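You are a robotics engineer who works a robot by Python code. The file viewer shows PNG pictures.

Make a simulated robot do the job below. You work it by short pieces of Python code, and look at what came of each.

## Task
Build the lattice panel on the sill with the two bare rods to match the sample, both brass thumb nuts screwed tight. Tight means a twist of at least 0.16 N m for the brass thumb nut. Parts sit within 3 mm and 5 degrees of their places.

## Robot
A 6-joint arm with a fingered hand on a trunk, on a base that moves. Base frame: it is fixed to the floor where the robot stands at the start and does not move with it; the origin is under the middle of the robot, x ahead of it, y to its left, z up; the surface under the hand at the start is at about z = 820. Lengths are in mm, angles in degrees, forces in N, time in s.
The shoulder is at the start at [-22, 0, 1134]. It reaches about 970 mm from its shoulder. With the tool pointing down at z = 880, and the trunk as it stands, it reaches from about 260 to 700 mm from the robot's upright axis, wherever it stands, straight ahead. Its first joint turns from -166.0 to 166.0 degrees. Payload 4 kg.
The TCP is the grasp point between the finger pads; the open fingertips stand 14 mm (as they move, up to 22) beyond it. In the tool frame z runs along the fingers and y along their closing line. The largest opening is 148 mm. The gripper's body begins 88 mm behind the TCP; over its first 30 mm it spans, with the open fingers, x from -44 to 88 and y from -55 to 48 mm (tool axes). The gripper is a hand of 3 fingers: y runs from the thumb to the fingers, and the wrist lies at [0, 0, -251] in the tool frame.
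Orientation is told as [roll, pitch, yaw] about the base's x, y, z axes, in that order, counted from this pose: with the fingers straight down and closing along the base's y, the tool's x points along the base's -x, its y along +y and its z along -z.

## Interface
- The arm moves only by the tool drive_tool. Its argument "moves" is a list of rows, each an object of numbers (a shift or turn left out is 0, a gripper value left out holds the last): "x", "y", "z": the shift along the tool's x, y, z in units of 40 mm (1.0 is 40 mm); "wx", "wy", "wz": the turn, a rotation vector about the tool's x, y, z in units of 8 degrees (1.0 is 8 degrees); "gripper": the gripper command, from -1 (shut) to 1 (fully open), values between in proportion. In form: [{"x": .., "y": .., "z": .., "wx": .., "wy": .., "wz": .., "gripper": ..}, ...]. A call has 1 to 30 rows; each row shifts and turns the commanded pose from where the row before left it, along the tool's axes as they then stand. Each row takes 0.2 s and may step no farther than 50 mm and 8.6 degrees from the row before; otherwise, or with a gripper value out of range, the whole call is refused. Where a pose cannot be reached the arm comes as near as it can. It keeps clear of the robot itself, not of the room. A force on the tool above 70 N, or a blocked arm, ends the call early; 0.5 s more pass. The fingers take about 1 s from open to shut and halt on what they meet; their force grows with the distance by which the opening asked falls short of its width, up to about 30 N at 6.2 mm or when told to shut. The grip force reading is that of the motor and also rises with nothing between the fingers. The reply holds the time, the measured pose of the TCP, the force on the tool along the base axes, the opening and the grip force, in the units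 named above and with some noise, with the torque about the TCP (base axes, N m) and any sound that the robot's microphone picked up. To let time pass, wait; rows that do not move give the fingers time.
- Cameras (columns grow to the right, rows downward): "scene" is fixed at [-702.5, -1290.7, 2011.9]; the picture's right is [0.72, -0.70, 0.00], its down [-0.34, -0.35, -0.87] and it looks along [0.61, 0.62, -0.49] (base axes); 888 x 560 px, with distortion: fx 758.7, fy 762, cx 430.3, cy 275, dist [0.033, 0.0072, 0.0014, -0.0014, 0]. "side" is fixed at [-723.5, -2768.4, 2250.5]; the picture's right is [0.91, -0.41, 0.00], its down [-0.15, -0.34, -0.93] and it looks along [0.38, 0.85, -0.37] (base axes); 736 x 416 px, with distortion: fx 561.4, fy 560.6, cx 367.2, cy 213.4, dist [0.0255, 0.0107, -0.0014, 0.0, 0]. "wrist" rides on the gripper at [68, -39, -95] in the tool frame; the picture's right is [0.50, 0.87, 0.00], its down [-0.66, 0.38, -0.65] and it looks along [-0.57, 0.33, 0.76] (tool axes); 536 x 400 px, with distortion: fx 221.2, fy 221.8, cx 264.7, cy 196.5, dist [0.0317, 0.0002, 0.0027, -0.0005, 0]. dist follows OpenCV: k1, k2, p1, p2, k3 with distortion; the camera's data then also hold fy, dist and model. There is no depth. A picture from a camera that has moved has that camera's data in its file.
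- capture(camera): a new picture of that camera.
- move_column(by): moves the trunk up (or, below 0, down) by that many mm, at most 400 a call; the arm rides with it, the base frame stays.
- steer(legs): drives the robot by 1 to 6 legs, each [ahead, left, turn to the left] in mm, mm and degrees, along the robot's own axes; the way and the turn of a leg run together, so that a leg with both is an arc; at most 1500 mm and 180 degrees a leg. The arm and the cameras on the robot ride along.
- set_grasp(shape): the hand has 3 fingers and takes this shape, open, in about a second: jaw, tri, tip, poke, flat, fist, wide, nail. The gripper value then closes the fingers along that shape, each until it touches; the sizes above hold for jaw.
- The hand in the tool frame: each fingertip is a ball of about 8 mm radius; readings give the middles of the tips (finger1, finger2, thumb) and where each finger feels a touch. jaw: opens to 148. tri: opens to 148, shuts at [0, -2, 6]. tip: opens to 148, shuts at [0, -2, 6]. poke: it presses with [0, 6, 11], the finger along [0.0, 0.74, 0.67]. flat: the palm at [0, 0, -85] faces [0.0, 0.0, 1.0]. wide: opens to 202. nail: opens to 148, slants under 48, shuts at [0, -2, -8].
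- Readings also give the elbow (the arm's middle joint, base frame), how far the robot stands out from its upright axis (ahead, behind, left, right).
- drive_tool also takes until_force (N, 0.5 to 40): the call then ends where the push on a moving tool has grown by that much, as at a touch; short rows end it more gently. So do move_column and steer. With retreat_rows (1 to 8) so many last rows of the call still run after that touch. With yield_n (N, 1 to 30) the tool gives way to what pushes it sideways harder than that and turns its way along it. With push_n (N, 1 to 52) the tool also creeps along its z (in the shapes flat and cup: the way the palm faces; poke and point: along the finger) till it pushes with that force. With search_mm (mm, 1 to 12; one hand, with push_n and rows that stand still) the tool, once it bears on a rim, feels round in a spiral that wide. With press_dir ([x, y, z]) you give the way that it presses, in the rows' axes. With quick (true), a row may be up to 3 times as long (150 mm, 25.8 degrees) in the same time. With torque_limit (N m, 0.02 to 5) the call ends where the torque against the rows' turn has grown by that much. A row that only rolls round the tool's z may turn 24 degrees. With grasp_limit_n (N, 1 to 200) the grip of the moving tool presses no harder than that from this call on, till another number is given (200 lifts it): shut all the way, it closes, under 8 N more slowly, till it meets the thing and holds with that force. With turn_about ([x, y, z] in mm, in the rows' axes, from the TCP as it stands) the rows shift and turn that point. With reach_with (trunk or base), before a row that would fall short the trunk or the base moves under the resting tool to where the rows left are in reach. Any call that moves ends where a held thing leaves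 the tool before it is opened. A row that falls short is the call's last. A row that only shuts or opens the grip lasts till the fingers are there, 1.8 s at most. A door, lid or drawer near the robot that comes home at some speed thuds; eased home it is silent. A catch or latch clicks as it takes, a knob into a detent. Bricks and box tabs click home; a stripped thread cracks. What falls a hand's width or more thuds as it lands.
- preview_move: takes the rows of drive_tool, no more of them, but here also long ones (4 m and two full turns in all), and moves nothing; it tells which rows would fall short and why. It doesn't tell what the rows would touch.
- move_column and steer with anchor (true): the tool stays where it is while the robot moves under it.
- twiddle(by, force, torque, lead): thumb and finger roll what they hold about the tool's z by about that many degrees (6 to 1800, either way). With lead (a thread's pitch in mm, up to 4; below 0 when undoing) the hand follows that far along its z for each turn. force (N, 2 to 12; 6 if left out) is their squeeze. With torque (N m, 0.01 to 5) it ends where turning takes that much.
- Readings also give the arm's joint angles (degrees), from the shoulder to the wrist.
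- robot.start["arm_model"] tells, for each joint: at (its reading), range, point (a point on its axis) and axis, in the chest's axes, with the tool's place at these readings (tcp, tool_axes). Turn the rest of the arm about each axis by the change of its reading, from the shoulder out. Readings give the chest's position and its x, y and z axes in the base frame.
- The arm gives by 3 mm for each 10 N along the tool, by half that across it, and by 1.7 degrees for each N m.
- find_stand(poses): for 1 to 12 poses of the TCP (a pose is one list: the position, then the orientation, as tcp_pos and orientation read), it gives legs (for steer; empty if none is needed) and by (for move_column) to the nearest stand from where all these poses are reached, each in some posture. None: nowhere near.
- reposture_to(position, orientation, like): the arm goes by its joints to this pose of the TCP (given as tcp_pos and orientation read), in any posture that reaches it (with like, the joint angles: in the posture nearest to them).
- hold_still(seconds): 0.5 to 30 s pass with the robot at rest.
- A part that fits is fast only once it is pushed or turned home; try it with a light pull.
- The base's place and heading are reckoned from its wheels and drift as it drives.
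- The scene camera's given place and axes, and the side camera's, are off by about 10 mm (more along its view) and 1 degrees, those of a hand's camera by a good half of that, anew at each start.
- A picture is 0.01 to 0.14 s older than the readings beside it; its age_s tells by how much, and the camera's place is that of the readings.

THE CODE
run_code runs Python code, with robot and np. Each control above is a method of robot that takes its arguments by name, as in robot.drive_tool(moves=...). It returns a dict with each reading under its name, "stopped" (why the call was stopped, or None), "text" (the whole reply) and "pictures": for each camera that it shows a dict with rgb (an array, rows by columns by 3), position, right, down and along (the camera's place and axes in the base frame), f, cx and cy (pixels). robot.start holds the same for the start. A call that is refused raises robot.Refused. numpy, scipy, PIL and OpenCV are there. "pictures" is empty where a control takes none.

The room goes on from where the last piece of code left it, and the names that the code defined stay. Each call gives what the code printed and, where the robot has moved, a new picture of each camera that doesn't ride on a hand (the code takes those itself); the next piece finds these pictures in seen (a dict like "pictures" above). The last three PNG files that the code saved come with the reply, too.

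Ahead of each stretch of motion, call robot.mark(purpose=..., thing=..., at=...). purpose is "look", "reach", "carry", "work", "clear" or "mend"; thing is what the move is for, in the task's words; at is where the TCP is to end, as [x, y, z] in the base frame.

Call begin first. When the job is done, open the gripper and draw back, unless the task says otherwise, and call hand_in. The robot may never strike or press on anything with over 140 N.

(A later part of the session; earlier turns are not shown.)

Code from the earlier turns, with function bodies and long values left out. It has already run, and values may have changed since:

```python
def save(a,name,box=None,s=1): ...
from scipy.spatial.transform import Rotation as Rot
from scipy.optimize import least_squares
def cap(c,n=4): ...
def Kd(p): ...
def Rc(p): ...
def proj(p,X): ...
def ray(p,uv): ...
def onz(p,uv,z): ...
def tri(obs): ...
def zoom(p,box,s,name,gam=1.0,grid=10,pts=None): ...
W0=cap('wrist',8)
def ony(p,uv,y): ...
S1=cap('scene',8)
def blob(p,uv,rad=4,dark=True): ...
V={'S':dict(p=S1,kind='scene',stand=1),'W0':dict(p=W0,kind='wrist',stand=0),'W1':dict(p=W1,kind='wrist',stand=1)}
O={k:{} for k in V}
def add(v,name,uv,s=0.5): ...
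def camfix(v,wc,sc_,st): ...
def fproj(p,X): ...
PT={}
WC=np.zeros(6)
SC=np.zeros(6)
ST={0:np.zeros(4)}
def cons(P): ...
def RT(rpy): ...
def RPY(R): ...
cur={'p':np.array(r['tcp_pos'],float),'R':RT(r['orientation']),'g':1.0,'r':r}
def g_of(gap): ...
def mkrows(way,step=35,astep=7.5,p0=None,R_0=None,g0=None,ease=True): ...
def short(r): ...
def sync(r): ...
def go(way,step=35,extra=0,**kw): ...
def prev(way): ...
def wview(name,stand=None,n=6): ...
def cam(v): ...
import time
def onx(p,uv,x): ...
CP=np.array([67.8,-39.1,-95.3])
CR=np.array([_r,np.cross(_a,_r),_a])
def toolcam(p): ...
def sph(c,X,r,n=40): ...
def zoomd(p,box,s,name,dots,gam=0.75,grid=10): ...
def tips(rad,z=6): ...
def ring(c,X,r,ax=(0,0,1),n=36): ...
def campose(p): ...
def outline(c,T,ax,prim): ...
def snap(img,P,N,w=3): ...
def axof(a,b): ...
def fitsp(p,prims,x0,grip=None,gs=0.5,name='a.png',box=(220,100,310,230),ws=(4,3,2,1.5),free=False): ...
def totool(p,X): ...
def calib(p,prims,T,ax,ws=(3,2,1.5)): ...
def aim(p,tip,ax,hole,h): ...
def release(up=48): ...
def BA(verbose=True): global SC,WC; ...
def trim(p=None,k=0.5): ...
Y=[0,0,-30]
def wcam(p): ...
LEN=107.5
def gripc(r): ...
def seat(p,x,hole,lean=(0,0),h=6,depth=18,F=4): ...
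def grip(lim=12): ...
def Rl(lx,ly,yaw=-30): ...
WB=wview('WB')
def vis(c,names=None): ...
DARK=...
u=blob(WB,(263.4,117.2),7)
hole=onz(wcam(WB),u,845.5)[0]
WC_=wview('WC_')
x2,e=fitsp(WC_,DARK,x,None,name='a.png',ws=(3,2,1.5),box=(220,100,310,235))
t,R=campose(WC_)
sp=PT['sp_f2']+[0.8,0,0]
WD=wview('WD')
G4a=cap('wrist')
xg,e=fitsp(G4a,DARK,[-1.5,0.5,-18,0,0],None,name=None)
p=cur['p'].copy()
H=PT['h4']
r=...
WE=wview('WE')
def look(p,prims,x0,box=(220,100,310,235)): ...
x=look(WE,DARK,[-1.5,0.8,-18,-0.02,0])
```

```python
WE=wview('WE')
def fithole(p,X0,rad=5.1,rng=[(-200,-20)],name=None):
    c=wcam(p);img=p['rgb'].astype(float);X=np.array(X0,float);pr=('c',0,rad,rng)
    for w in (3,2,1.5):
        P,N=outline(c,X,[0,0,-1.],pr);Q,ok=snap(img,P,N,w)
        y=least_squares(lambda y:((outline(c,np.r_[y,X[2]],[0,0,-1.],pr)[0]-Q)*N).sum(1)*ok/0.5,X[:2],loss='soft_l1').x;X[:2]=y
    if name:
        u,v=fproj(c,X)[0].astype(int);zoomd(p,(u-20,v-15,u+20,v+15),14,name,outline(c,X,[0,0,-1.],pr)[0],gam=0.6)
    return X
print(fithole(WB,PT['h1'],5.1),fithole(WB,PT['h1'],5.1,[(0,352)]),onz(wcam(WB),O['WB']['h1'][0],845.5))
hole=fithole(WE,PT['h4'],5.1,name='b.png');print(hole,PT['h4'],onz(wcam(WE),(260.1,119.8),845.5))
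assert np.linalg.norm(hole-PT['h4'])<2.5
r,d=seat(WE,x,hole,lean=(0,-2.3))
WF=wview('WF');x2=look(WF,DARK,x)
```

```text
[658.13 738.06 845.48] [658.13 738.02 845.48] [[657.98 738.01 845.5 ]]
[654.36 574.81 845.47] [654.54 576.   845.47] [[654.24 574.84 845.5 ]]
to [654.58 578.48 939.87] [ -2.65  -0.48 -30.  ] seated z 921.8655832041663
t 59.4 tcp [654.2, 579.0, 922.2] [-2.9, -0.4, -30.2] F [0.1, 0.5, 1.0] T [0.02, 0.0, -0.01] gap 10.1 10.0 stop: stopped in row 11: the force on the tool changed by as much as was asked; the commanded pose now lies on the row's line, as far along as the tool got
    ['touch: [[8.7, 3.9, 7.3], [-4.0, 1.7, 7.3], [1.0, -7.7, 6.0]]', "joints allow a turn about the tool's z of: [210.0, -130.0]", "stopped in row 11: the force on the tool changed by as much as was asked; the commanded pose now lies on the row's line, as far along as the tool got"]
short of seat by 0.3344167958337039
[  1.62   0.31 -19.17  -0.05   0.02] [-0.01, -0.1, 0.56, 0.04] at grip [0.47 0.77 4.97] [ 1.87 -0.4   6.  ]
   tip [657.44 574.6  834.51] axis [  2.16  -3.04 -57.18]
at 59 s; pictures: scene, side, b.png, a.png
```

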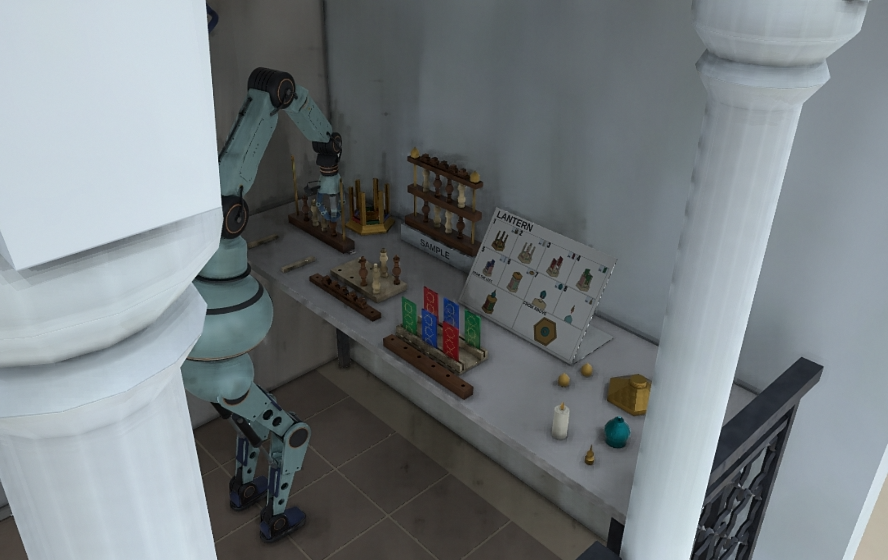

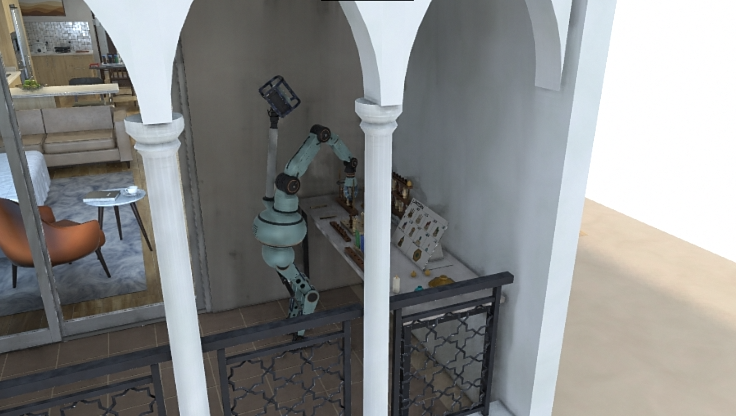

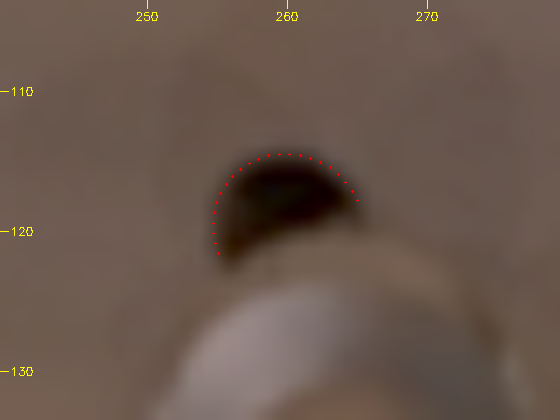

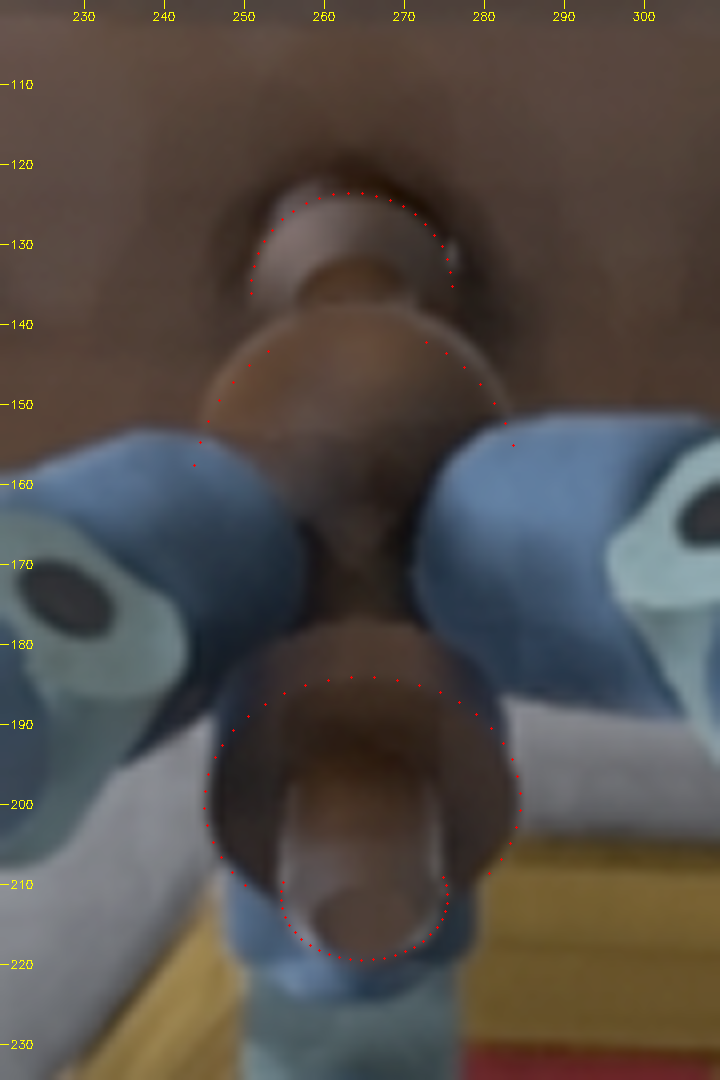

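```python
robot.mark(purpose='clear',thing='dark spindle',at=[575,585,1000])
release()
r=go([(cur['p']+[0,1,28],None,None,28),([646,584,982],None,None),([575,585,1000],Y,None)])
time.sleep(0.2)
WG=wview('WG');zoom(WG,(0,0,536,400),2.3,'a.png',0.7,grid=50,pts=vis(cam('WG')));trim(WG,0.5)
zoom(S1,(375,275,495,405),8,'b.png',0.7)
zoom(W0,(150,0,320,175),6,'c.png',0.8)
```

```text
t 60.5 tcp [654.1, 579.1, 921.9] [-2.9, -0.3, -30.2] F [0.0, 0.0, -0.3] T [0.03, 0.03, 0.01] gap 39.1 0.0 stop: None
    ['mean force: [-0.02, -0.06, 0.57]', "joints allow a turn about the tool's z of: [210.0, -130.0]"]
t 62.2 tcp [576.0, 584.3, 999.7] [-0.1, 0.0, -30.1] F [-0.6, 0.3, 0.2] T [-0.01, -0.01, 0.0] gap 39.0 0.0 stop: None
    ["joints allow a turn about the tool's z of: [210.0, -130.0]"]
at 62 s; pictures: scene, side, a.png, b.png, c.png
```

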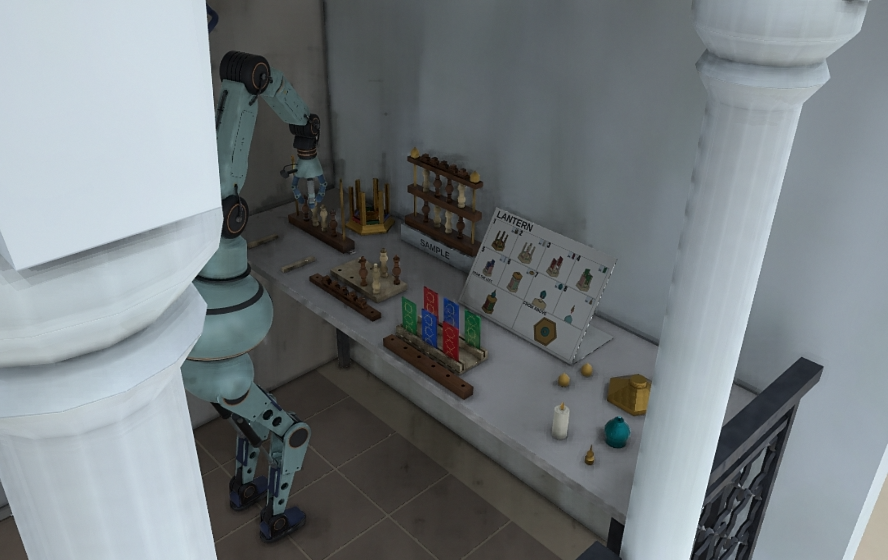

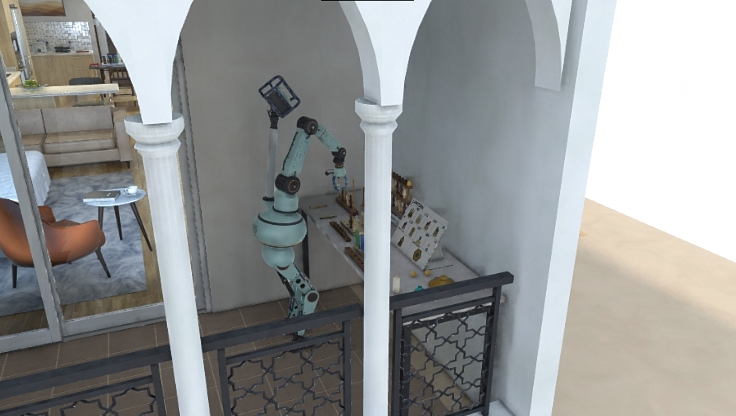

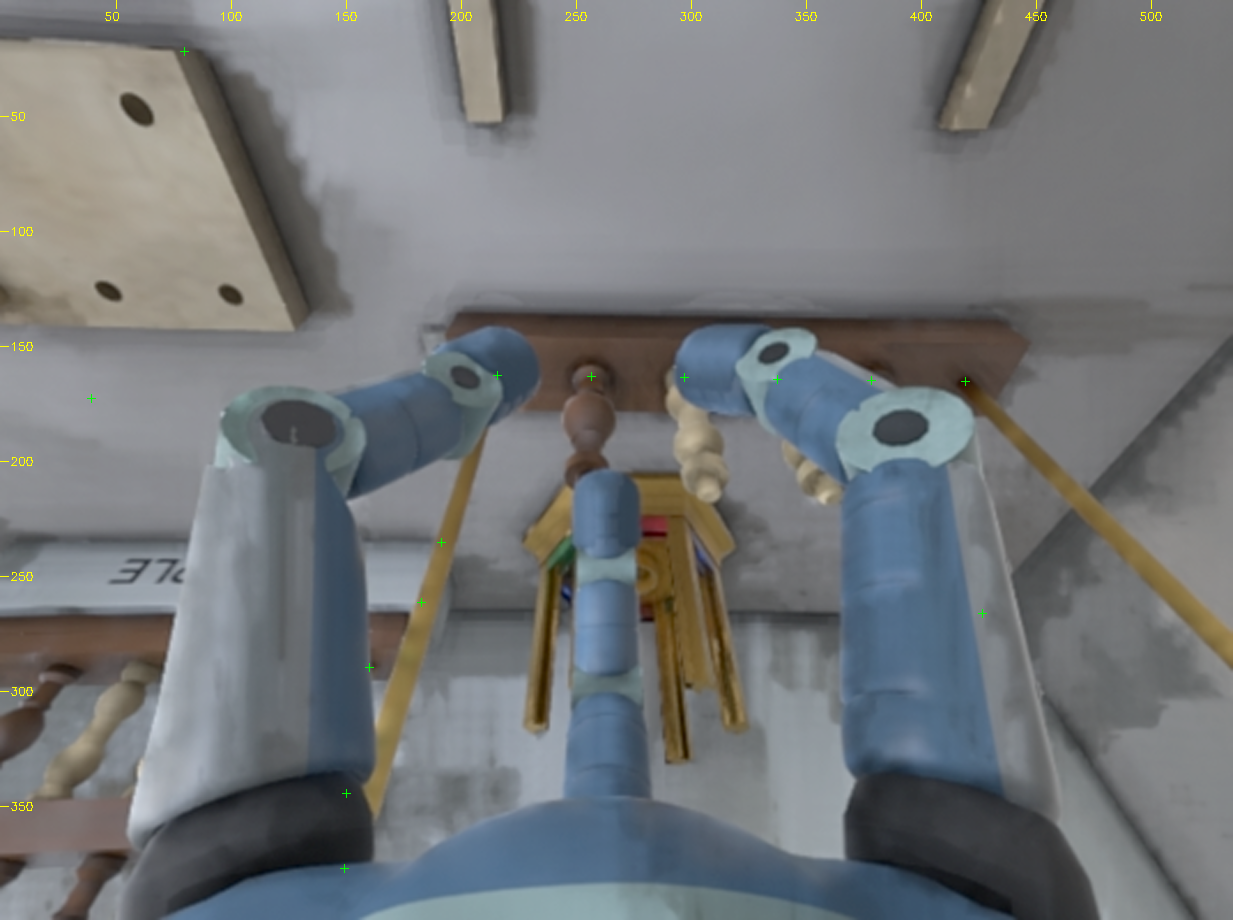

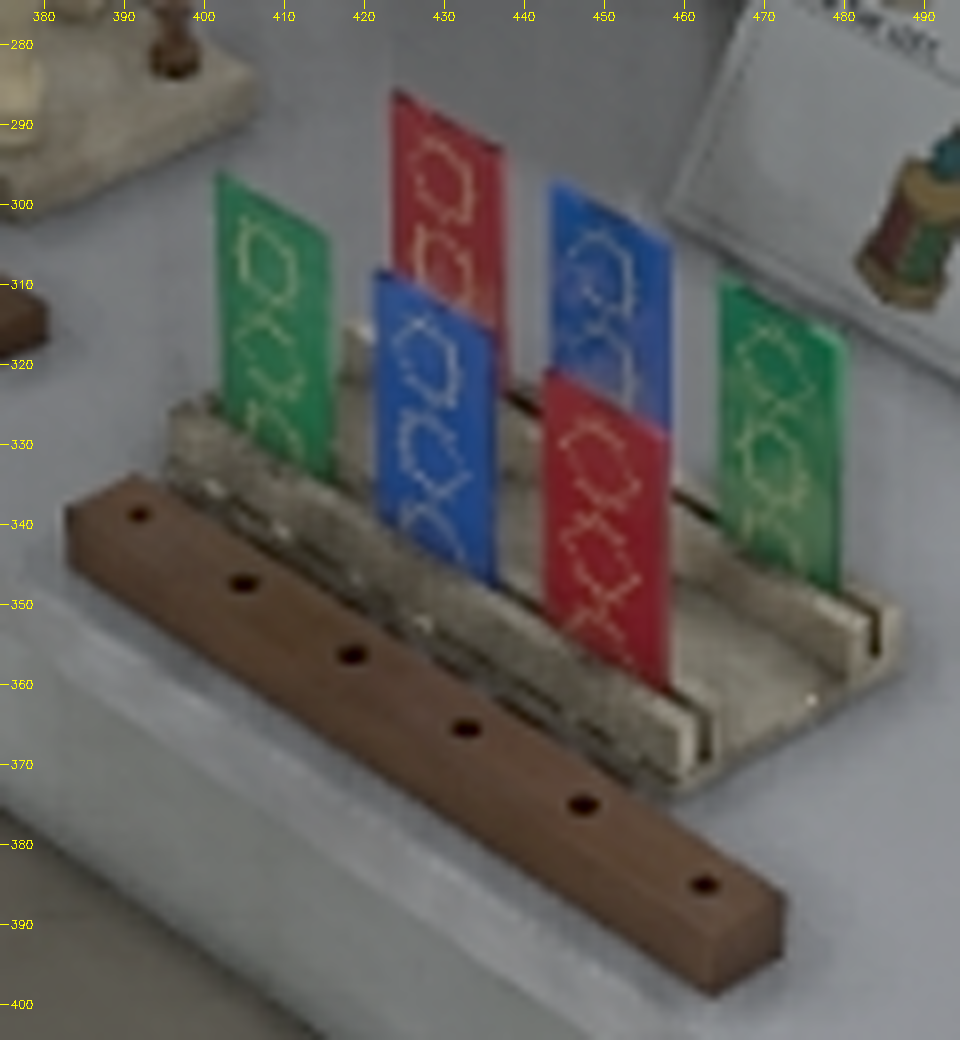

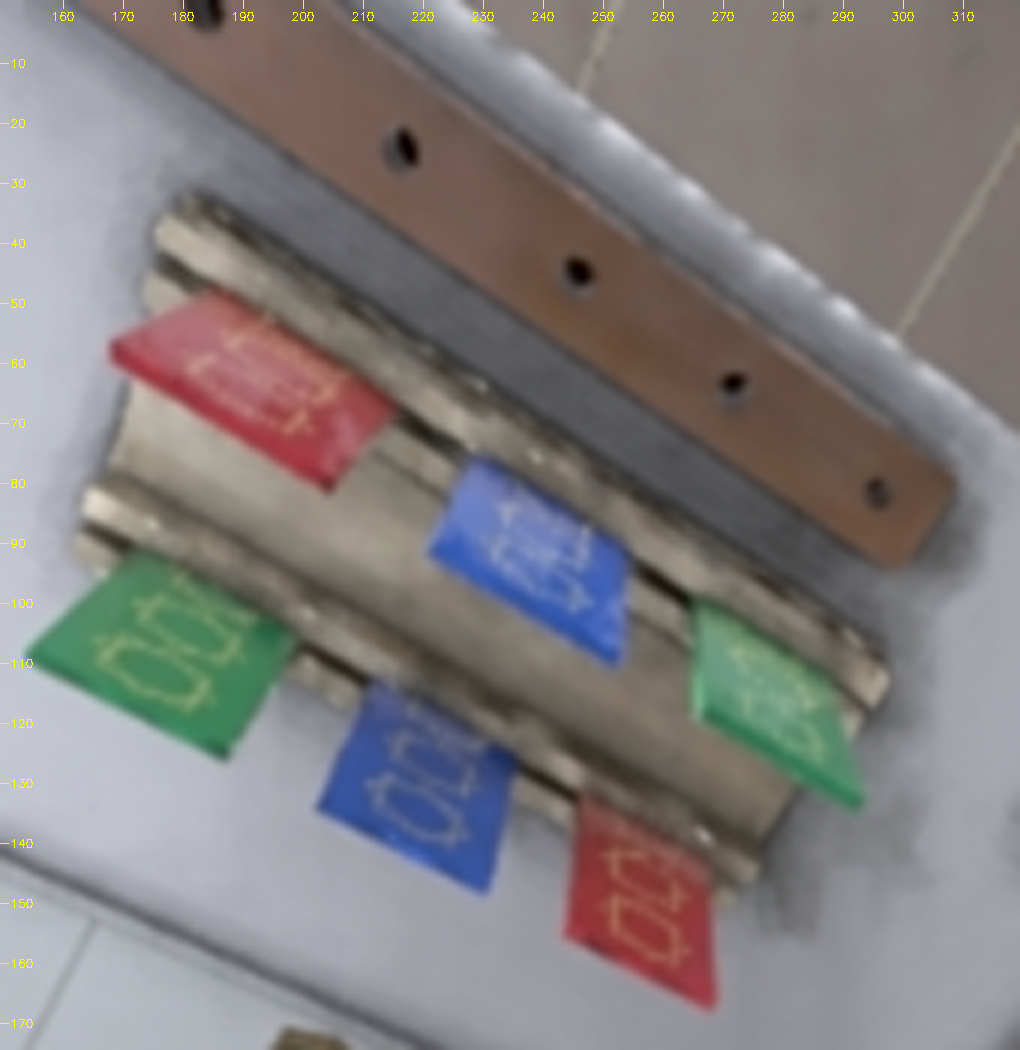

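```python
cs,cw=cam('S'),cam('W0')
for n,a,b in [('greenL',(402,296),(292.5,133.3)),('greenR',(415.5,304),(266,118.5)),('blueL',(421.7,308.3),(253,110)),('blueR',(436,316.3),(221.3,91)),('redL',(443,320.7),(204.3,80.5)),('redR',(458,329),(168.5,58)),('rackRtop',(461,366),(176,38)),('railFL',(382.7,338.3),(309,79.5)),('railBL',(391.5,333.8),(299,94.5))]:
    print(n,tri([(cs,a),(cw,b)]))
z=836.5
print(onz(cs,[(462.6,385),(464,391.5),(472.5,386.7)],z))
print(onz(cw,[(250,39.5),(250,63.5),(210,8),(210,36)],z))
print(onz(cw,[(215,52),(260,81),(290,102)],816))
prev([([404,-141,950],[0,0,-90],None),([404,-141,830],None,None),([404,-141,1000],None,None),([560,400,1130],None,None),([662,657,1120],None,None),([662,657,950],None,None)])
```

```text
greenL (array([452.98,  11.  , 940.94]), [array([-0., -0.]), array([-0.1,  0. ])])
greenR (array([454.19, -41.08, 938.85]), [array([ 0.1, -0. ]), array([ 0., -0.])])
blueL (array([453.26, -65.99, 937.33]), [array([ 0.1, -0. ]), array([ 0.1, -0. ])])
blueR (array([ 451.79, -121.27,  939.15]), [array([ 0.1, -0. ]), array([ 0.1, -0.1])])
redL (array([ 450.81, -148.26,  939.1 ]), [array([ 0.2, -0.1]), array([ 0.3, -0.2])])
redR (array([ 450.09, -200.9 ,  939.2 ]), [array([-0.2,  0.1]), array([-0.3,  0.3])])
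rackRtop (array([ 446.46, -220.08,  837.4 ]), [array([ 0.2, -0.1]), array([ 0.3, -0.2])])
railFL (array([383.49,  13.56, 835.67]), [array([ 0., -0.]), array([ 0., -0.])])
railBL (array([414.58,  12.81, 836.03]), [array([ 0., -0.]), array([ 0., -0.])])
[[ 393.61 -275.75  836.5 ]
 [ 377.79 -295.65  836.5 ]
 [ 406.48 -297.22  836.5 ]]
[[ 385.3  -111.95  836.5 ]
 [ 416.41  -95.74  836.5 ]
 [ 381.93 -184.73  836.5 ]
 [ 415.31 -172.34  836.5 ]]
[[ 436.52 -158.61  816.  ]
 [ 436.57  -63.81  816.  ]
 [ 439.68   10.66  816.  ]]
every row is in reach
fingertips at the last pose, as now bent (base frame): [[676.0, 681.0, 944.0], [676.0, 633.0, 944.0], [634.0, 657.0, 944.0]]
at 62 s; pictures: scene, side
```

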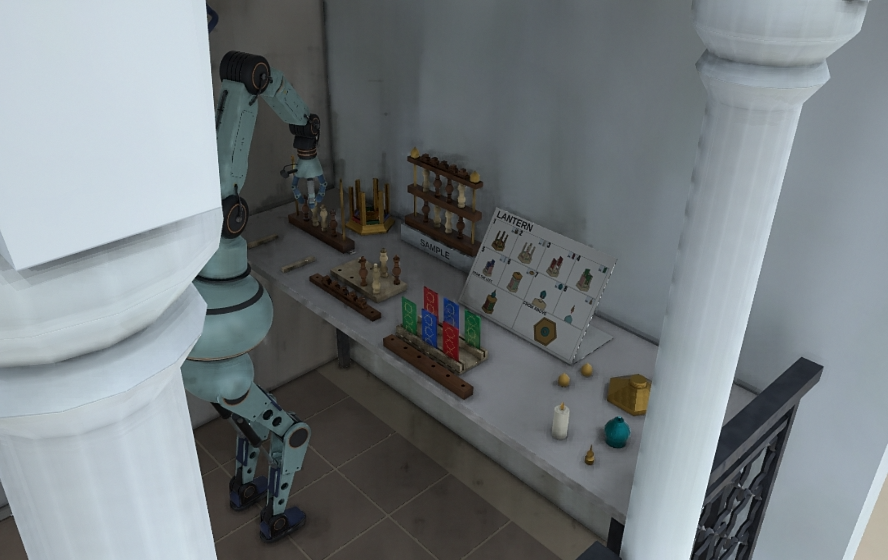

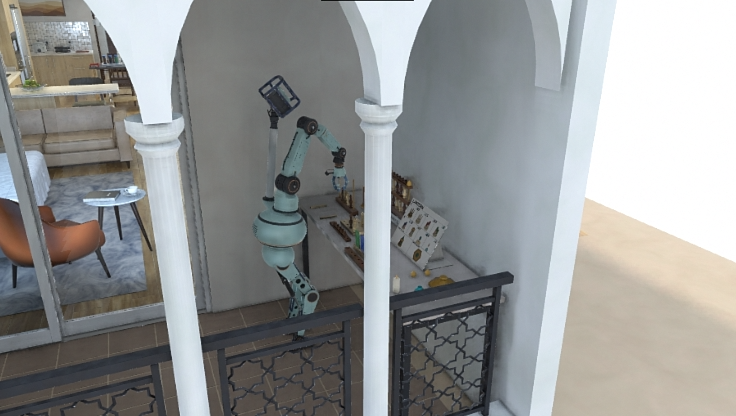

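```python
robot.mark(purpose='reach',thing='middle rail',at=[396,-141,833])
r=go([([530,500,1015],[0,0,-42],g_of(55)),([470,320,1020],[0,0,-70],g_of(90))],step=44)
time.sleep(0.5)
WH=wview('WH');trim(WH,0.4)
r=go([([410,40,1010],[0,0,-88.8],g_of(112)),([392,-141,965],None,None,35)],step=44)
time.sleep(0.4)
WI=wview('WI');trim(WI,0.4);print(r['fingertips'])
zoom(WH,(0,0,536,400),2.3,'a.png',0.7,grid=50,pts=vis(cam('WH')))
zoom(WI,(0,0,536,400),2.3,'b.png',0.7,grid=50,pts=vis(cam('WI')))
```

```text
t 64.3 tcp [467.6, 321.7, 1019.2] [0.2, 0.1, -69.9] F [-0.6, -1.2, 0.5] T [-0.01, -0.01, -0.02] gap 90.0 0.1 stop: None
    ["joints allow a turn about the tool's z of: [210.0, -120.0]"]
t 67.4 tcp [392.7, -142.0, 965.9] [0.0, 0.1, -88.8] F [0.8, 0.7, 0.2] T [0.01, 0.01, -0.02] gap 110.4 0.1 stop: None
    ["joints allow a turn about the tool's z of: [240.0, -90.0]"]
[[55.4, 32.0, 5.9], [-54.9, 31.7, 6.9], [-0.5, -63.4, 6.5]]
at 67 s; pictures: scene, side, a.png, b.png
```

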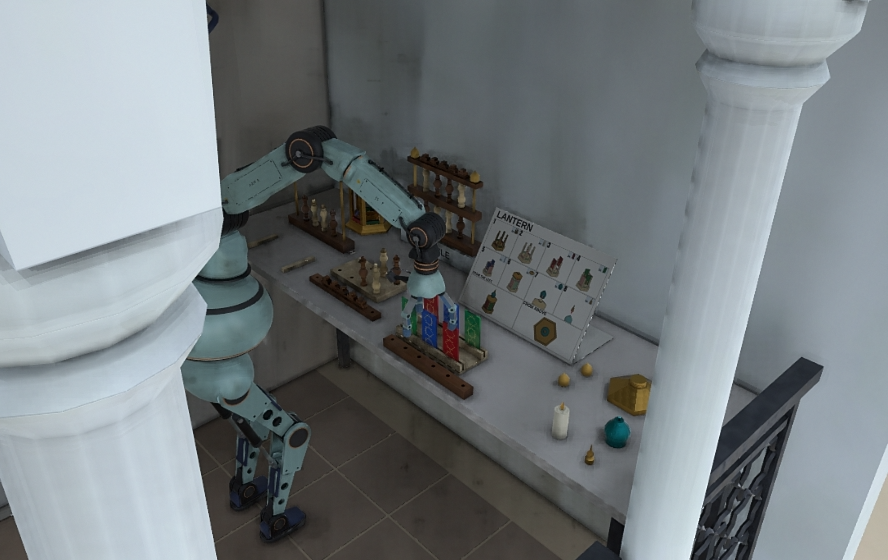

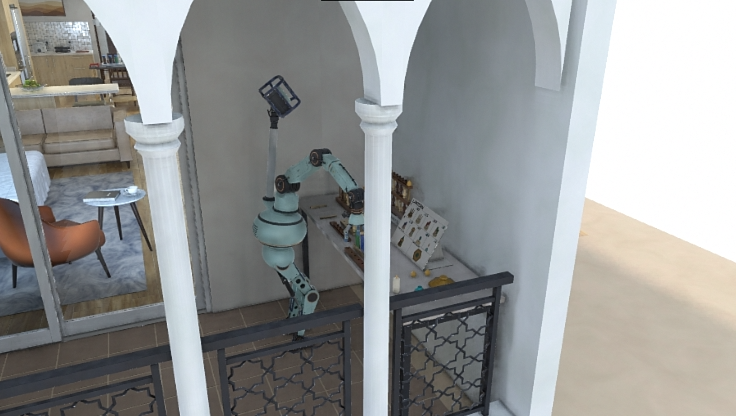

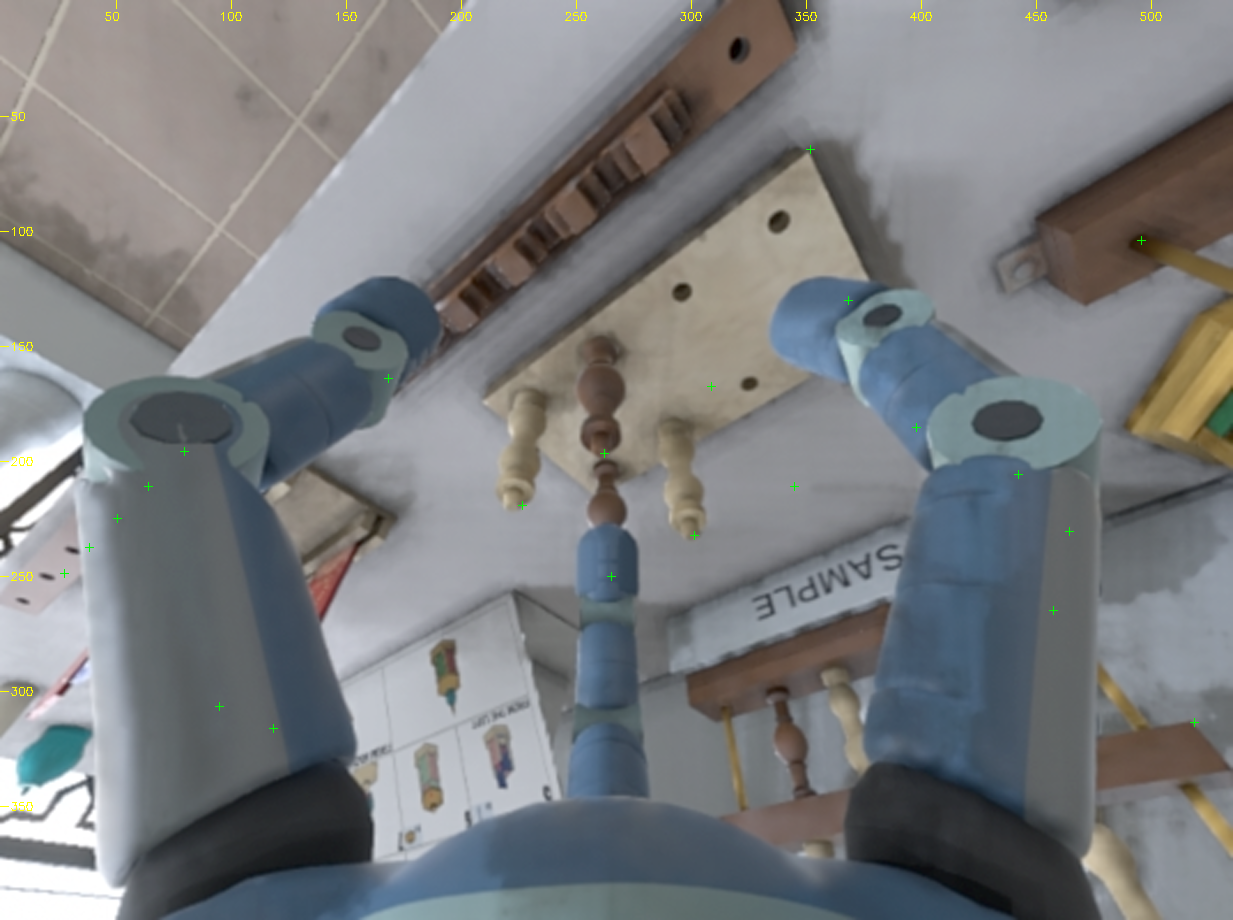

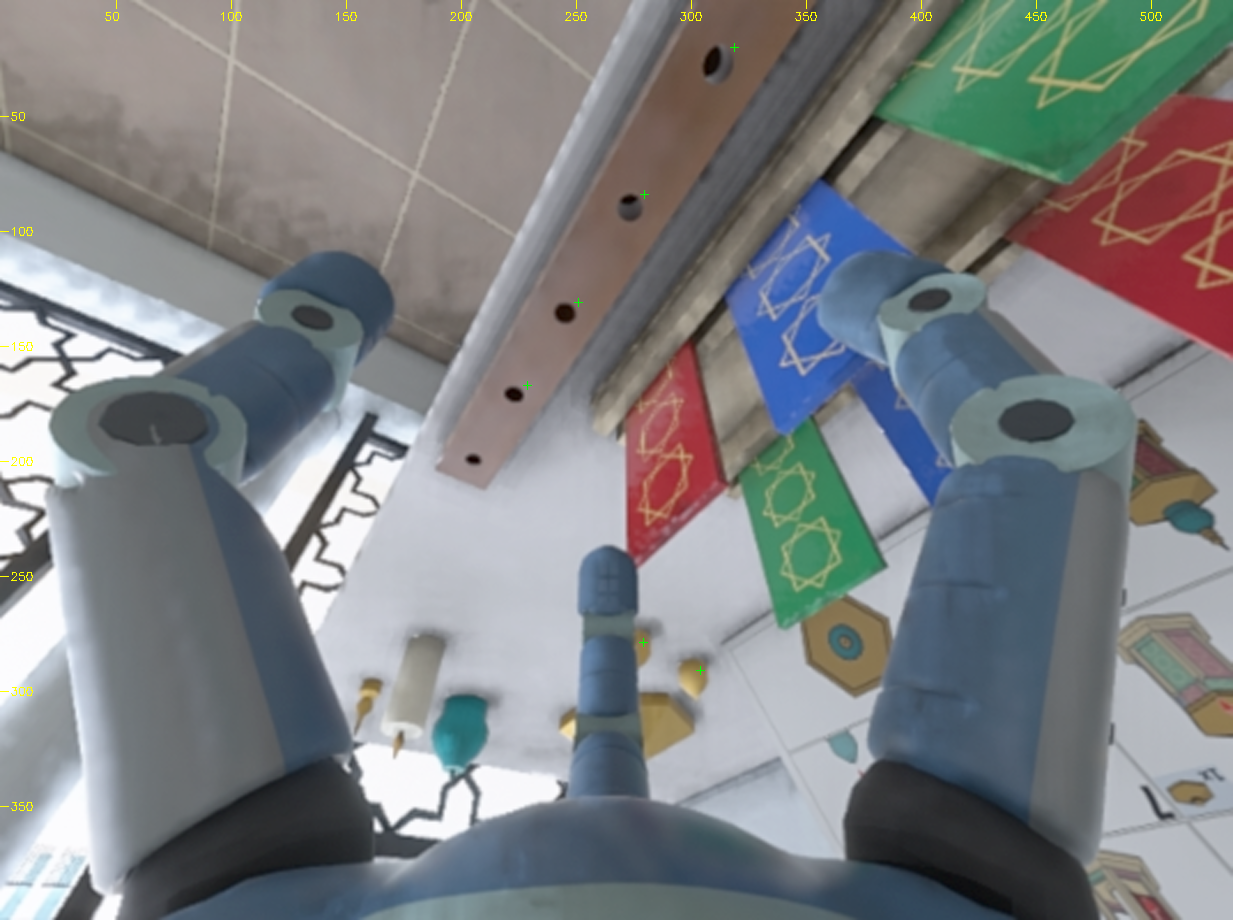

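```python
WI=wview('WI')
zoom(WI,(180,0,360,220),5,'a.png',0.8)
zoom(WI,(255,140,400,315),6,'b.png',0.8)
zoom(WH,(190,0,370,245),5,'c.png',0.8)
```

```text
at 67 s; pictures: a.png, b.png, c.png
```

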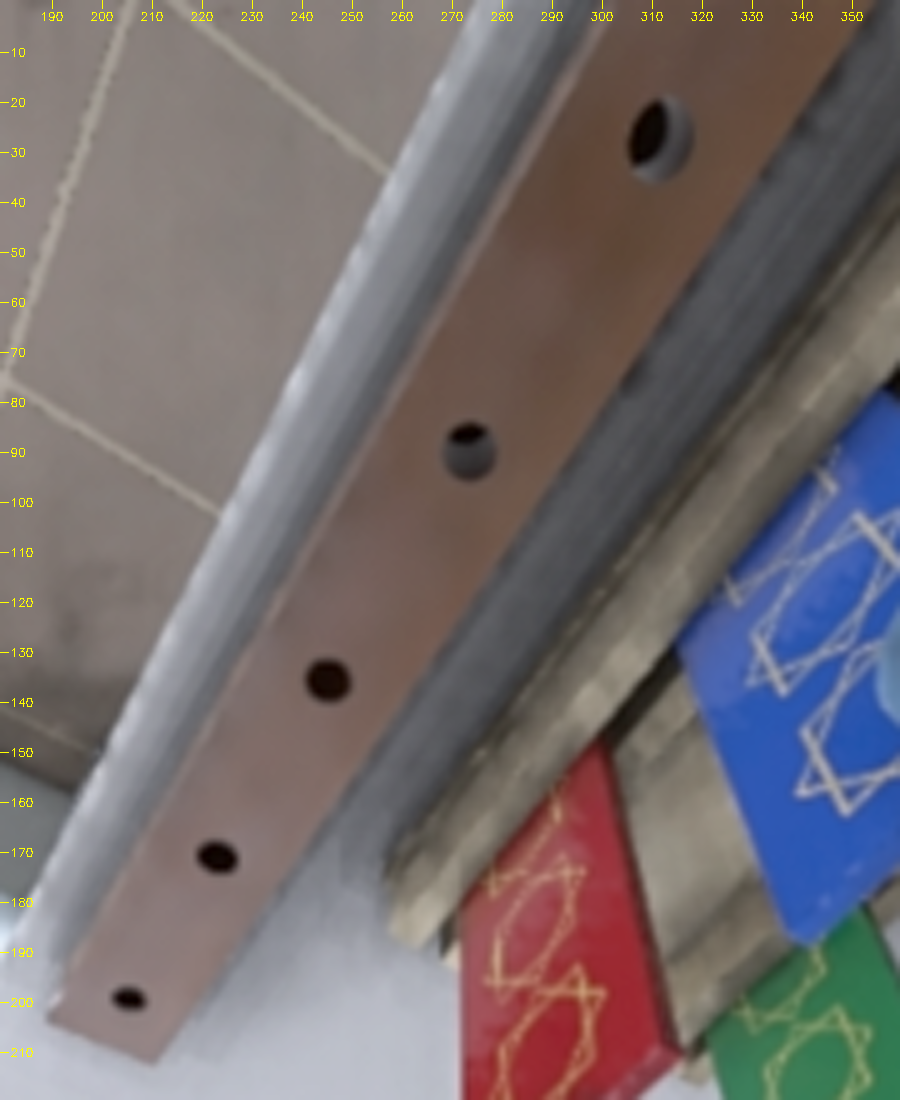

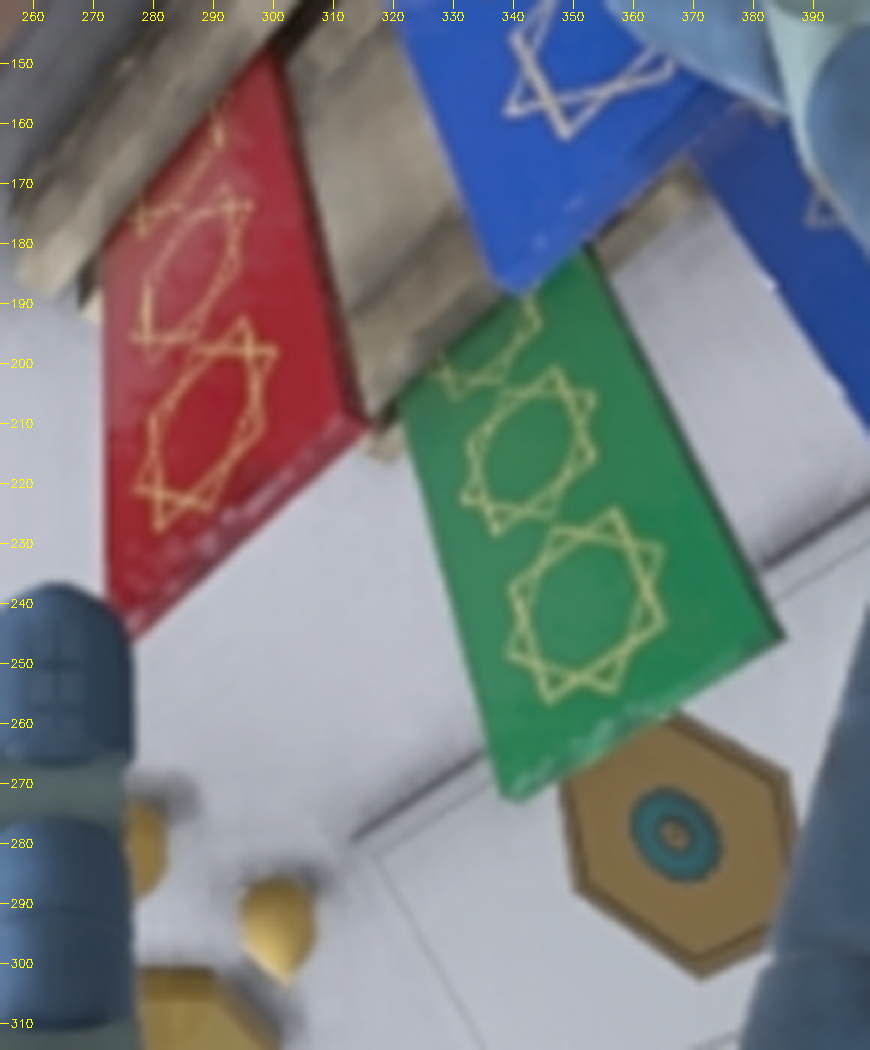

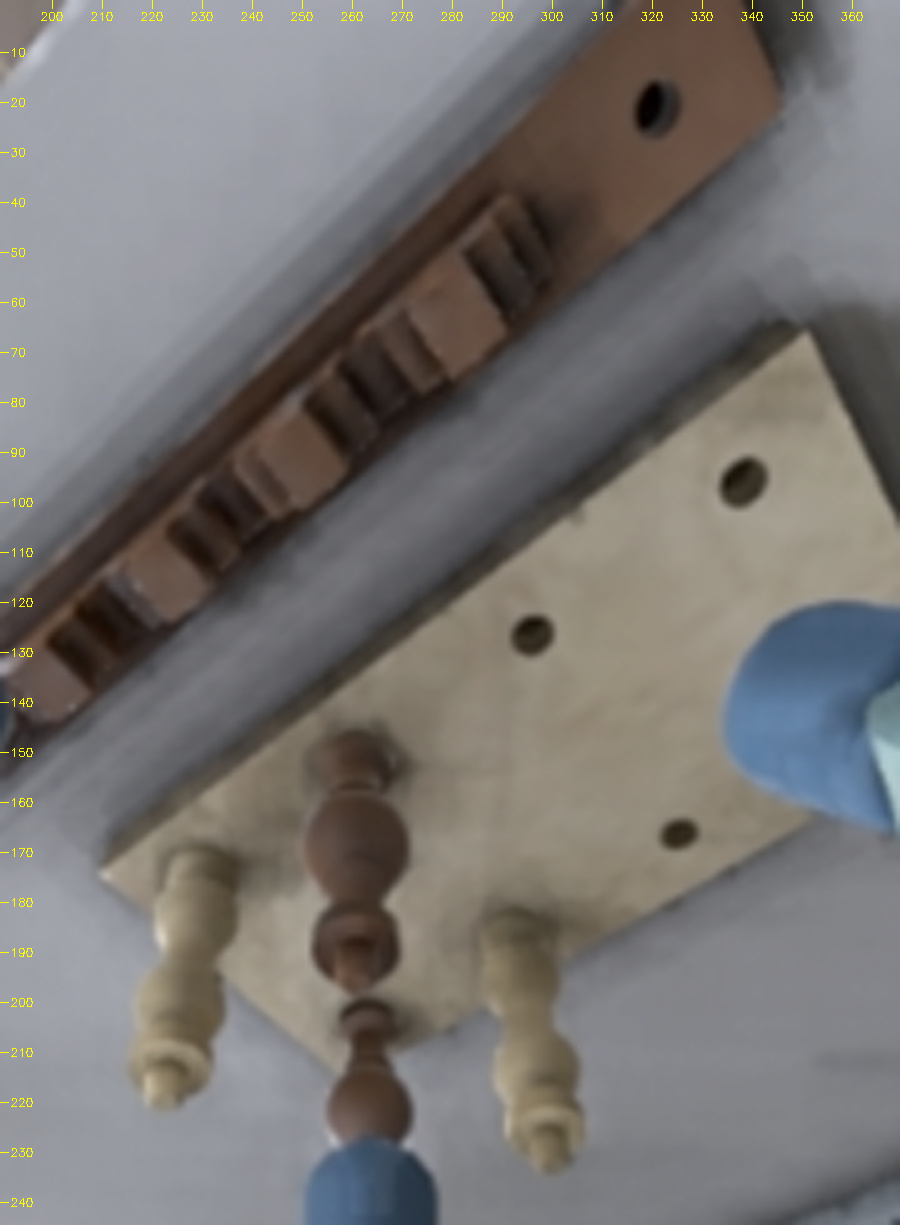

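```python
tc_old=toolcam(WI);WC_old=WC.copy();PT_old={k:v.copy() for k,v in PT.items()}
XCg=Rc(tc_old)@(np.array([-2.0,2.1,5])-tc_old['position'])   # camera-frame place of the true tool point (0,0,~5)
for n,uv in {'mid2':(311.8,27.3),'mid3':(273.6,89.8),'mid4':(245.3,135.6),'mid5':(223,171),'mid6':(205.3,199.2)}.items(): add('WI',n,uv,0.3)
add('S','mid6',blob(S1,(462.6,385),2.5),0.25)
del O['W0']['mid5']
for n,uv in {'mid4':(216.5,24.5),'mid3':(246.2,45.6),'mid2':(272.3,64.7),'mid1':(296.2,81.8)}.items(): add('W0',n,uv,0.5)
for n,a,b,c_ in [('p_blueR',(436,316.3),(221.3,91),(338.5,187)),('p_redL',(443,320.7),(204.3,80.5),(314,209.5)),('p_g2R',(479.7,318),(154,108.5),(339.5,272)),('p_g2L',(465,309.5),(187.3,126),(384.5,245.3))]:
    add('S',n,a,0.6);add('W0',n,b,0.6);add('WI',n,c_,0.8)
add('WI','nut2',(300.8,293),1)
add('WH','toprail_holeL',(321,21.3),0.4);add('S','toprail_holeL',blob(S1,(316.8,277),2.2),0.3)
for n,uv in {'sp_frontR_top':(222.3,219),'sp_f3':(260.5,195.7),'sp_back3':(299.8,232.2)}.items(): add('WH',n,uv,0.6)
add('WH','rackFL',(351.3,66),0.6);add('WH','rodR_base',(494.8,105),0.8)
del O['W0']['sp_f1'],O['W0']['rodR_base']
cons0=cons
def cons(P):
    r=list(cons0(P))
    r.extend((P['mid1']+P['mid6']-P['mid2']-P['mid5'])/0.2)
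    r.extend((P['mid1']-P['mid6']-(P['mid2']-P['mid5'])*5/3)/0.3)
    r.append((P['toprail_holeL'][2]-P['toprail_holeR'][2])/0.3)
    r.append((np.linalg.norm(P['toprail_holeL']-P['toprail_holeR'])-np.linalg.norm(P['rodL_base']-P['rodR_base']))/0.3)
    return np.array(r)
src_wc=None
def gripres(wc):
    R=Rot.from_rotvec(np.radians(wc[3:])).as_matrix()@CR;X=CP+CR.T@wc[:3]+R.T@XCg
    return X[:2]/0.6
def BA(verbose=True,only=None):
    global WC,SC
    names=sorted({n for v in O for n in O[v]})
    for n in names:
        if n not in PT:
            ob=[(camfix(v,WC,SC,ST),O[v][n][0]) for v in O if n in O[v]]
            PT[n]=tri(ob)[0] if len(ob)>1 else onz(ob[0][0],ob[0][1],850)[0]
    sk=sorted(ST);wv=[v for v in V if V[v]['kind']=='wrist' and O[v]]
    x0=np.r_[WC,SC,np.ravel([ST[k] for k in sk]),np.ravel([V[v].get('dv',np.zeros(6)) for v in wv]),np.ravel([PT[n] for n in names])]
    OO={v:(list(O[v]),np.array([O[v][n][0] for n in O[v]]),np.array([O[v][n][1] for n in O[v]])[:,None]) for v in O if O[v]}
    def unpack(x):
        i=12;st={}
        for k in sk: st[k]=x[i:i+4];i+=4
        for v in wv: V[v]['dv']=x[i:i+6];i+=6
        return x[:6],x[6:12],st,dict(zip(names,x[i:].reshape(-1,3)))
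    def res(x,show=False):
        wc,sc_,st,P=unpack(x)
        r=[gripres(wc),wc/np.r_[[3]*3,[0.5]*3],sc_/np.r_[10,10,15,[0.8]*3]]+[st[k]/np.array([15,15,0.7,1.0]) for k in sk]+[V[v]['dv']/np.r_[[0.6]*3,[0.1]*3] for v in wv]
        for v,(ns,uv,s) in OO.items():
            e=fproj(camfix(v,wc,sc_,st),np.array([P[n] for n in ns]))-uv
            if show: print(v,'rms %.2f'%np.sqrt((e**2).mean()),V[v].get('dv'),{n:e[i].round(1).tolist() for i,n in enumerate(ns) if np.abs(e[i]/s[i]).max()>2})
            r.append((e/s).ravel())
        r.append(cons(P))
        return np.concatenate(r)
    s=least_squares(res,x0,loss='soft_l1',f_scale=2,x_scale='jac',max_nfev=15)
    WC,SC,st,P=unpack(s.x);ST.update(st);PT.update(P)
    if verbose:
        C=np.linalg.pinv(s.jac.T@s.jac);sd=np.sqrt(np.diag(C))
        res(s.x,True);print('WC',WC,sd[:6],gripres(WC));print('SC',SC);print('ST',ST)
        sp=sd[-3*len(names):].reshape(-1,3)
        for i,n in enumerate(names):
            if not n.startswith(('smp','corner')): print(n,P[n].round(1),sp[i].round(1))
BA()
```

```text
S rms 0.21 None {}
W0 rms 0.36 [-0.05 -0.1  -0.23 -0.01  0.01  0.01] {}
W1 rms 0.28 [ 0.11 -0.13  0.3   0.05 -0.05  0.01] {}
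W2 rms 0.28 [ 0.46  0.57 -0.11  0.   -0.05  0.02] {}
W3 rms 0.18 [-0.1  -0.57 -0.07 -0.01 -0.03 -0.11] {}
W4 rms 0.36 [-0.06  0.2  -0.3   0.04  0.02 -0.03] {}
W7 rms 0.17 [ 0.13 -0.51  0.69 -0.11 -0.04  0.03] {}
W8 rms 0.01 [ 0.09 -0.01  0.04 -0.   -0.01  0.  ] {}
WB rms 0.04 [ 0.08 -0.38  0.13 -0.03 -0.02 -0.05] {}
WH rms 0.27 [ 0.34  0.41  0.06  0.02 -0.01  0.08] {}
WI rms 0.18 [ 1.85  4.02 -1.32  0.46 -0.1   0.14] {}
WC [ 0.53 -0.68 -1.1   0.07 -0.29 -0.17] [0.9  2.01 2.28 0.13 0.09 0.09] [-2.74  3.54]
SC [-6.72  5.44 -0.27  0.31 -0.14  0.35]
ST {0: array([-0.92, -0.74,  0.12, -0.66])}
h1 [658.  737.7 845.4] [1. 1. 3.]
h2 [656.8 683.8 845.4] [0.9 1.  3. ]
h3 [655.6 629.9 845.4] [0.9 1.  3. ]
h4 [654.5 575.9 845.4] [0.9 0.9 3. ]
mid1 [398.5  -6.5 836.6] [1.3 1.7 3.2]
mid2 [397.3 -60.5 836.6] [1.4 1.7 3.2]
mid3 [ 396.1 -114.5  836.6] [1.4 1.8 3.2]
mid4 [ 395.  -168.5  836.6] [1.5 1.8 3.2]
mid5 [ 393.7 -222.4  836.6] [1.6 1.9 3.2]
mid6 [ 392.5 -276.4  836.6] [1.6 1.9 3.2]
nut1 [ 604.7 -426.2  823.6] [2.8 2.6 4.2]
nut2 [ 681.6 -441.5  823.1] [2.9 2.7 4. ]
p_blueR [ 450.1 -122.5  940.1] [1.7 1.8 3.3]
p_g2L [ 530.2 -150.   939.9] [1.9 1.9 3.3]
p_g2R [ 528.9 -203.8  938.9] [1.9 1.9 3.3]
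p_redL [ 450.1 -148.9  939.1] [1.6 1.9 3.3]
rackFL [512.5 415.5 831.7] [1.2 1.1 3.9]
rodL_base [659.1 791.5 845.5] [1.  1.1 3. ]
rodL_top [ 659.1  791.5 1065.8] [1.  1.1 3.1]
rodR_base [653.4 522.1 845.5] [0.9 1.  3. ]
rodR_top [ 653.4  522.1 1065.8] [0.9 1.  3.1]
sp_back1 [610.8 388.2 930.2] [1. 1. 3.]
sp_back2 [609.6 327.7 930.2] [1. 1. 3.]
sp_back3 [608.1 267.4 930.3] [1.  1.1 3. ]
sp_backR_top [607.3 207.8 930.1] [1.1 1.2 3. ]
sp_f1 [531.1 389.9 930.3] [1. 1. 3.]
sp_f2 [530.1 328.8 930.2] [1. 1. 3.]
sp_f3 [528.6 268.3 930.2] [1.2 1.3 3. ]
sp_frontR_top [526.8 209.5 930.3] [1.2 1.4 3. ]
toprail_holeL [457.  409.3 831.3] [1.  1.  3.2]
toprail_holeR [452.  140.  831.4] [1.5 1.3 3.2]
at 67 s; pictures: none, as the robot has not moved
```

```python
import scipy.optimize as so
_ls=so.least_squares
def BA2(verbose=True):
    global least_squares
    least_squares=lambda f,x0,**k:_ls(f,x0,method='lm',max_nfev=20*len(x0))
    try: BA(verbose)
    finally: least_squares=_ls
t0=time.time();BA2();print(time.time()-t0)
```

```text
S rms 0.23 None {}
W0 rms 0.33 [-0.01 -0.01  0.11 -0.01  0.02  0.  ] {}
W1 rms 0.28 [-0.32  0.14  0.3   0.07  0.02  0.04] {}
W2 rms 0.28 [ 0.34  0.55 -0.05  0.   -0.02  0.03] {}
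W3 rms 0.20 [-0.1  -0.61 -0.19 -0.   -0.02 -0.1 ] {}
W4 rms 0.29 [-0.14  0.4  -0.46  0.06  0.03 -0.02] {}
W7 rms 0.13 [ 0.04 -0.37  0.53 -0.07 -0.03  0.04] {}
W8 rms 0.01 [ 0.02  0.19 -0.04  0.02 -0.    0.01] {}
WB rms 0.03 [ 0.01 -0.16  0.   -0.01 -0.   -0.03] {}
WH rms 0.22 [ 0.18 -0.3  -0.03 -0.06  0.    0.01] {}
WI rms 0.16 [-0.    0.17 -0.17  0.04  0.02  0.03] {}
WC [-0.24 -2.29 -2.89  0.18 -0.29 -0.15] [0.53 1.9  2.19 0.11 0.08 0.08] [-0.19  0.61]
SC [-5.19  5.97 -2.31  0.32 -0.09  0.36]
ST {0: array([-3.85, -3.17,  0.1 ,  0.3 ])}
h1 [655.9 737.2 845.6] [0.7 0.7 2.9]
h2 [654.7 683.3 845.6] [0.7 0.6 2.9]
h3 [653.6 629.3 845.6] [0.7 0.6 2.9]
h4 [652.5 575.4 845.6] [0.6 0.6 2.9]
mid1 [394.1 -10.8 840. ] [0.8 0.8 3. ]
mid2 [392.9 -64.7 840. ] [0.8 0.8 3. ]
mid3 [ 391.7 -118.6  840. ] [0.8 0.8 3. ]
mid4 [ 390.5 -172.6  840. ] [0.9 0.9 3. ]
mid5 [ 389.3 -226.5  840.1] [0.9 0.9 3. ]
mid6 [ 388.  -280.5  840.1] [1. 1. 3.]
nut1 [ 600.1 -429.3  826.6] [2.4 2.  4.1]
nut2 [ 676.2 -444.4  827.2] [2.5 2.1 3.8]
p_blueR [ 446.1 -126.1  942. ] [1.2 1.  3.2]
p_g2L [ 526.1 -153.6  942. ] [1.5 1.1 3.2]
p_g2R [ 524.6 -207.3  941.4] [1.4 1.2 3.2]
p_redL [ 446.  -152.5  941.2] [1.2 1.1 3.2]
rackFL [510.4 414.8 831.6] [1.  0.9 3.8]
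rodL_base [657.  791.3 845.6] [0.8 0.8 3. ]
rodL_top [ 657.   791.3 1065.9] [0.8 0.8 3. ]
rodR_base [651.4 521.4 845.6] [0.7 0.6 2.9]
rodR_top [ 651.4  521.4 1065.9] [0.7 0.7 3. ]
sp_back1 [608.8 387.4 930.2] [0.7 0.6 2.9]
sp_back2 [607.6 326.8 930.2] [0.7 0.6 2.9]
sp_back3 [606.2 266.4 930.3] [0.8 0.7 2.9]
sp_backR_top [605.5 206.7 930.2] [0.9 0.8 2.9]
sp_f1 [529.  389.  930.3] [0.7 0.7 2.9]
sp_f2 [528.  327.9 930.3] [0.7 0.7 2.9]
sp_f3 [526.5 267.5 930.2] [0.9 0.9 2.9]
sp_frontR_top [524.8 208.4 930.3] [1.  1.  2.9]
toprail_holeL [454.8 408.6 831.6] [0.8 0.8 3.1]
toprail_holeR [449.7 138.8 831.7] [1.2 1.  3.1]
1.9947283267974854
at 67 s; pictures: none, as the robot has not moved
```

```python
c=cam('WI')
print('rail edges',onz(c,[(300.5,1),(258,81),(193,197),(353.5,1),(296,89),(217,202),(189,203),(210.5,212.5)],840))
zoom(WI,(280,10,390,150),8,'a.png',0.8)
dots=[]
for xx,zz in [(432,817),(432,825),(435,841),(442,841)]:
    dots+=list(fproj(c,np.array([[xx+0.0225*(y+146),y,zz] for y in np.arange(-220,-40,5.)])))
zoomd(WI,(240,10,390,200),6,'b.png',dots)
print(onx(cam('S'),[(458.5,372),(458.7,365.5),(461,366.5),(458,374)],435),onz(cam('S'),[(458.5,373.5)],817))
```

```text
rail edges [[ 375.83  -57.3   840.  ]
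 [ 375.65 -119.81  840.  ]
 [ 372.65 -285.2   840.  ]
 [ 409.57  -37.1   840.  ]
 [ 409.27 -107.22  840.  ]
 [ 403.3  -277.23  840.  ]
 [ 371.73 -298.32  840.  ]
 [ 403.52 -300.45  840.  ]]
[[ 435.   -221.61  823.58]
 [ 435.   -221.62  844.08]
 [ 435.   -229.72  845.32]
 [ 435.   -220.07  816.37]] [[ 436.83 -220.07  817.  ]]
at 67 s; pictures: a.png, b.png
```

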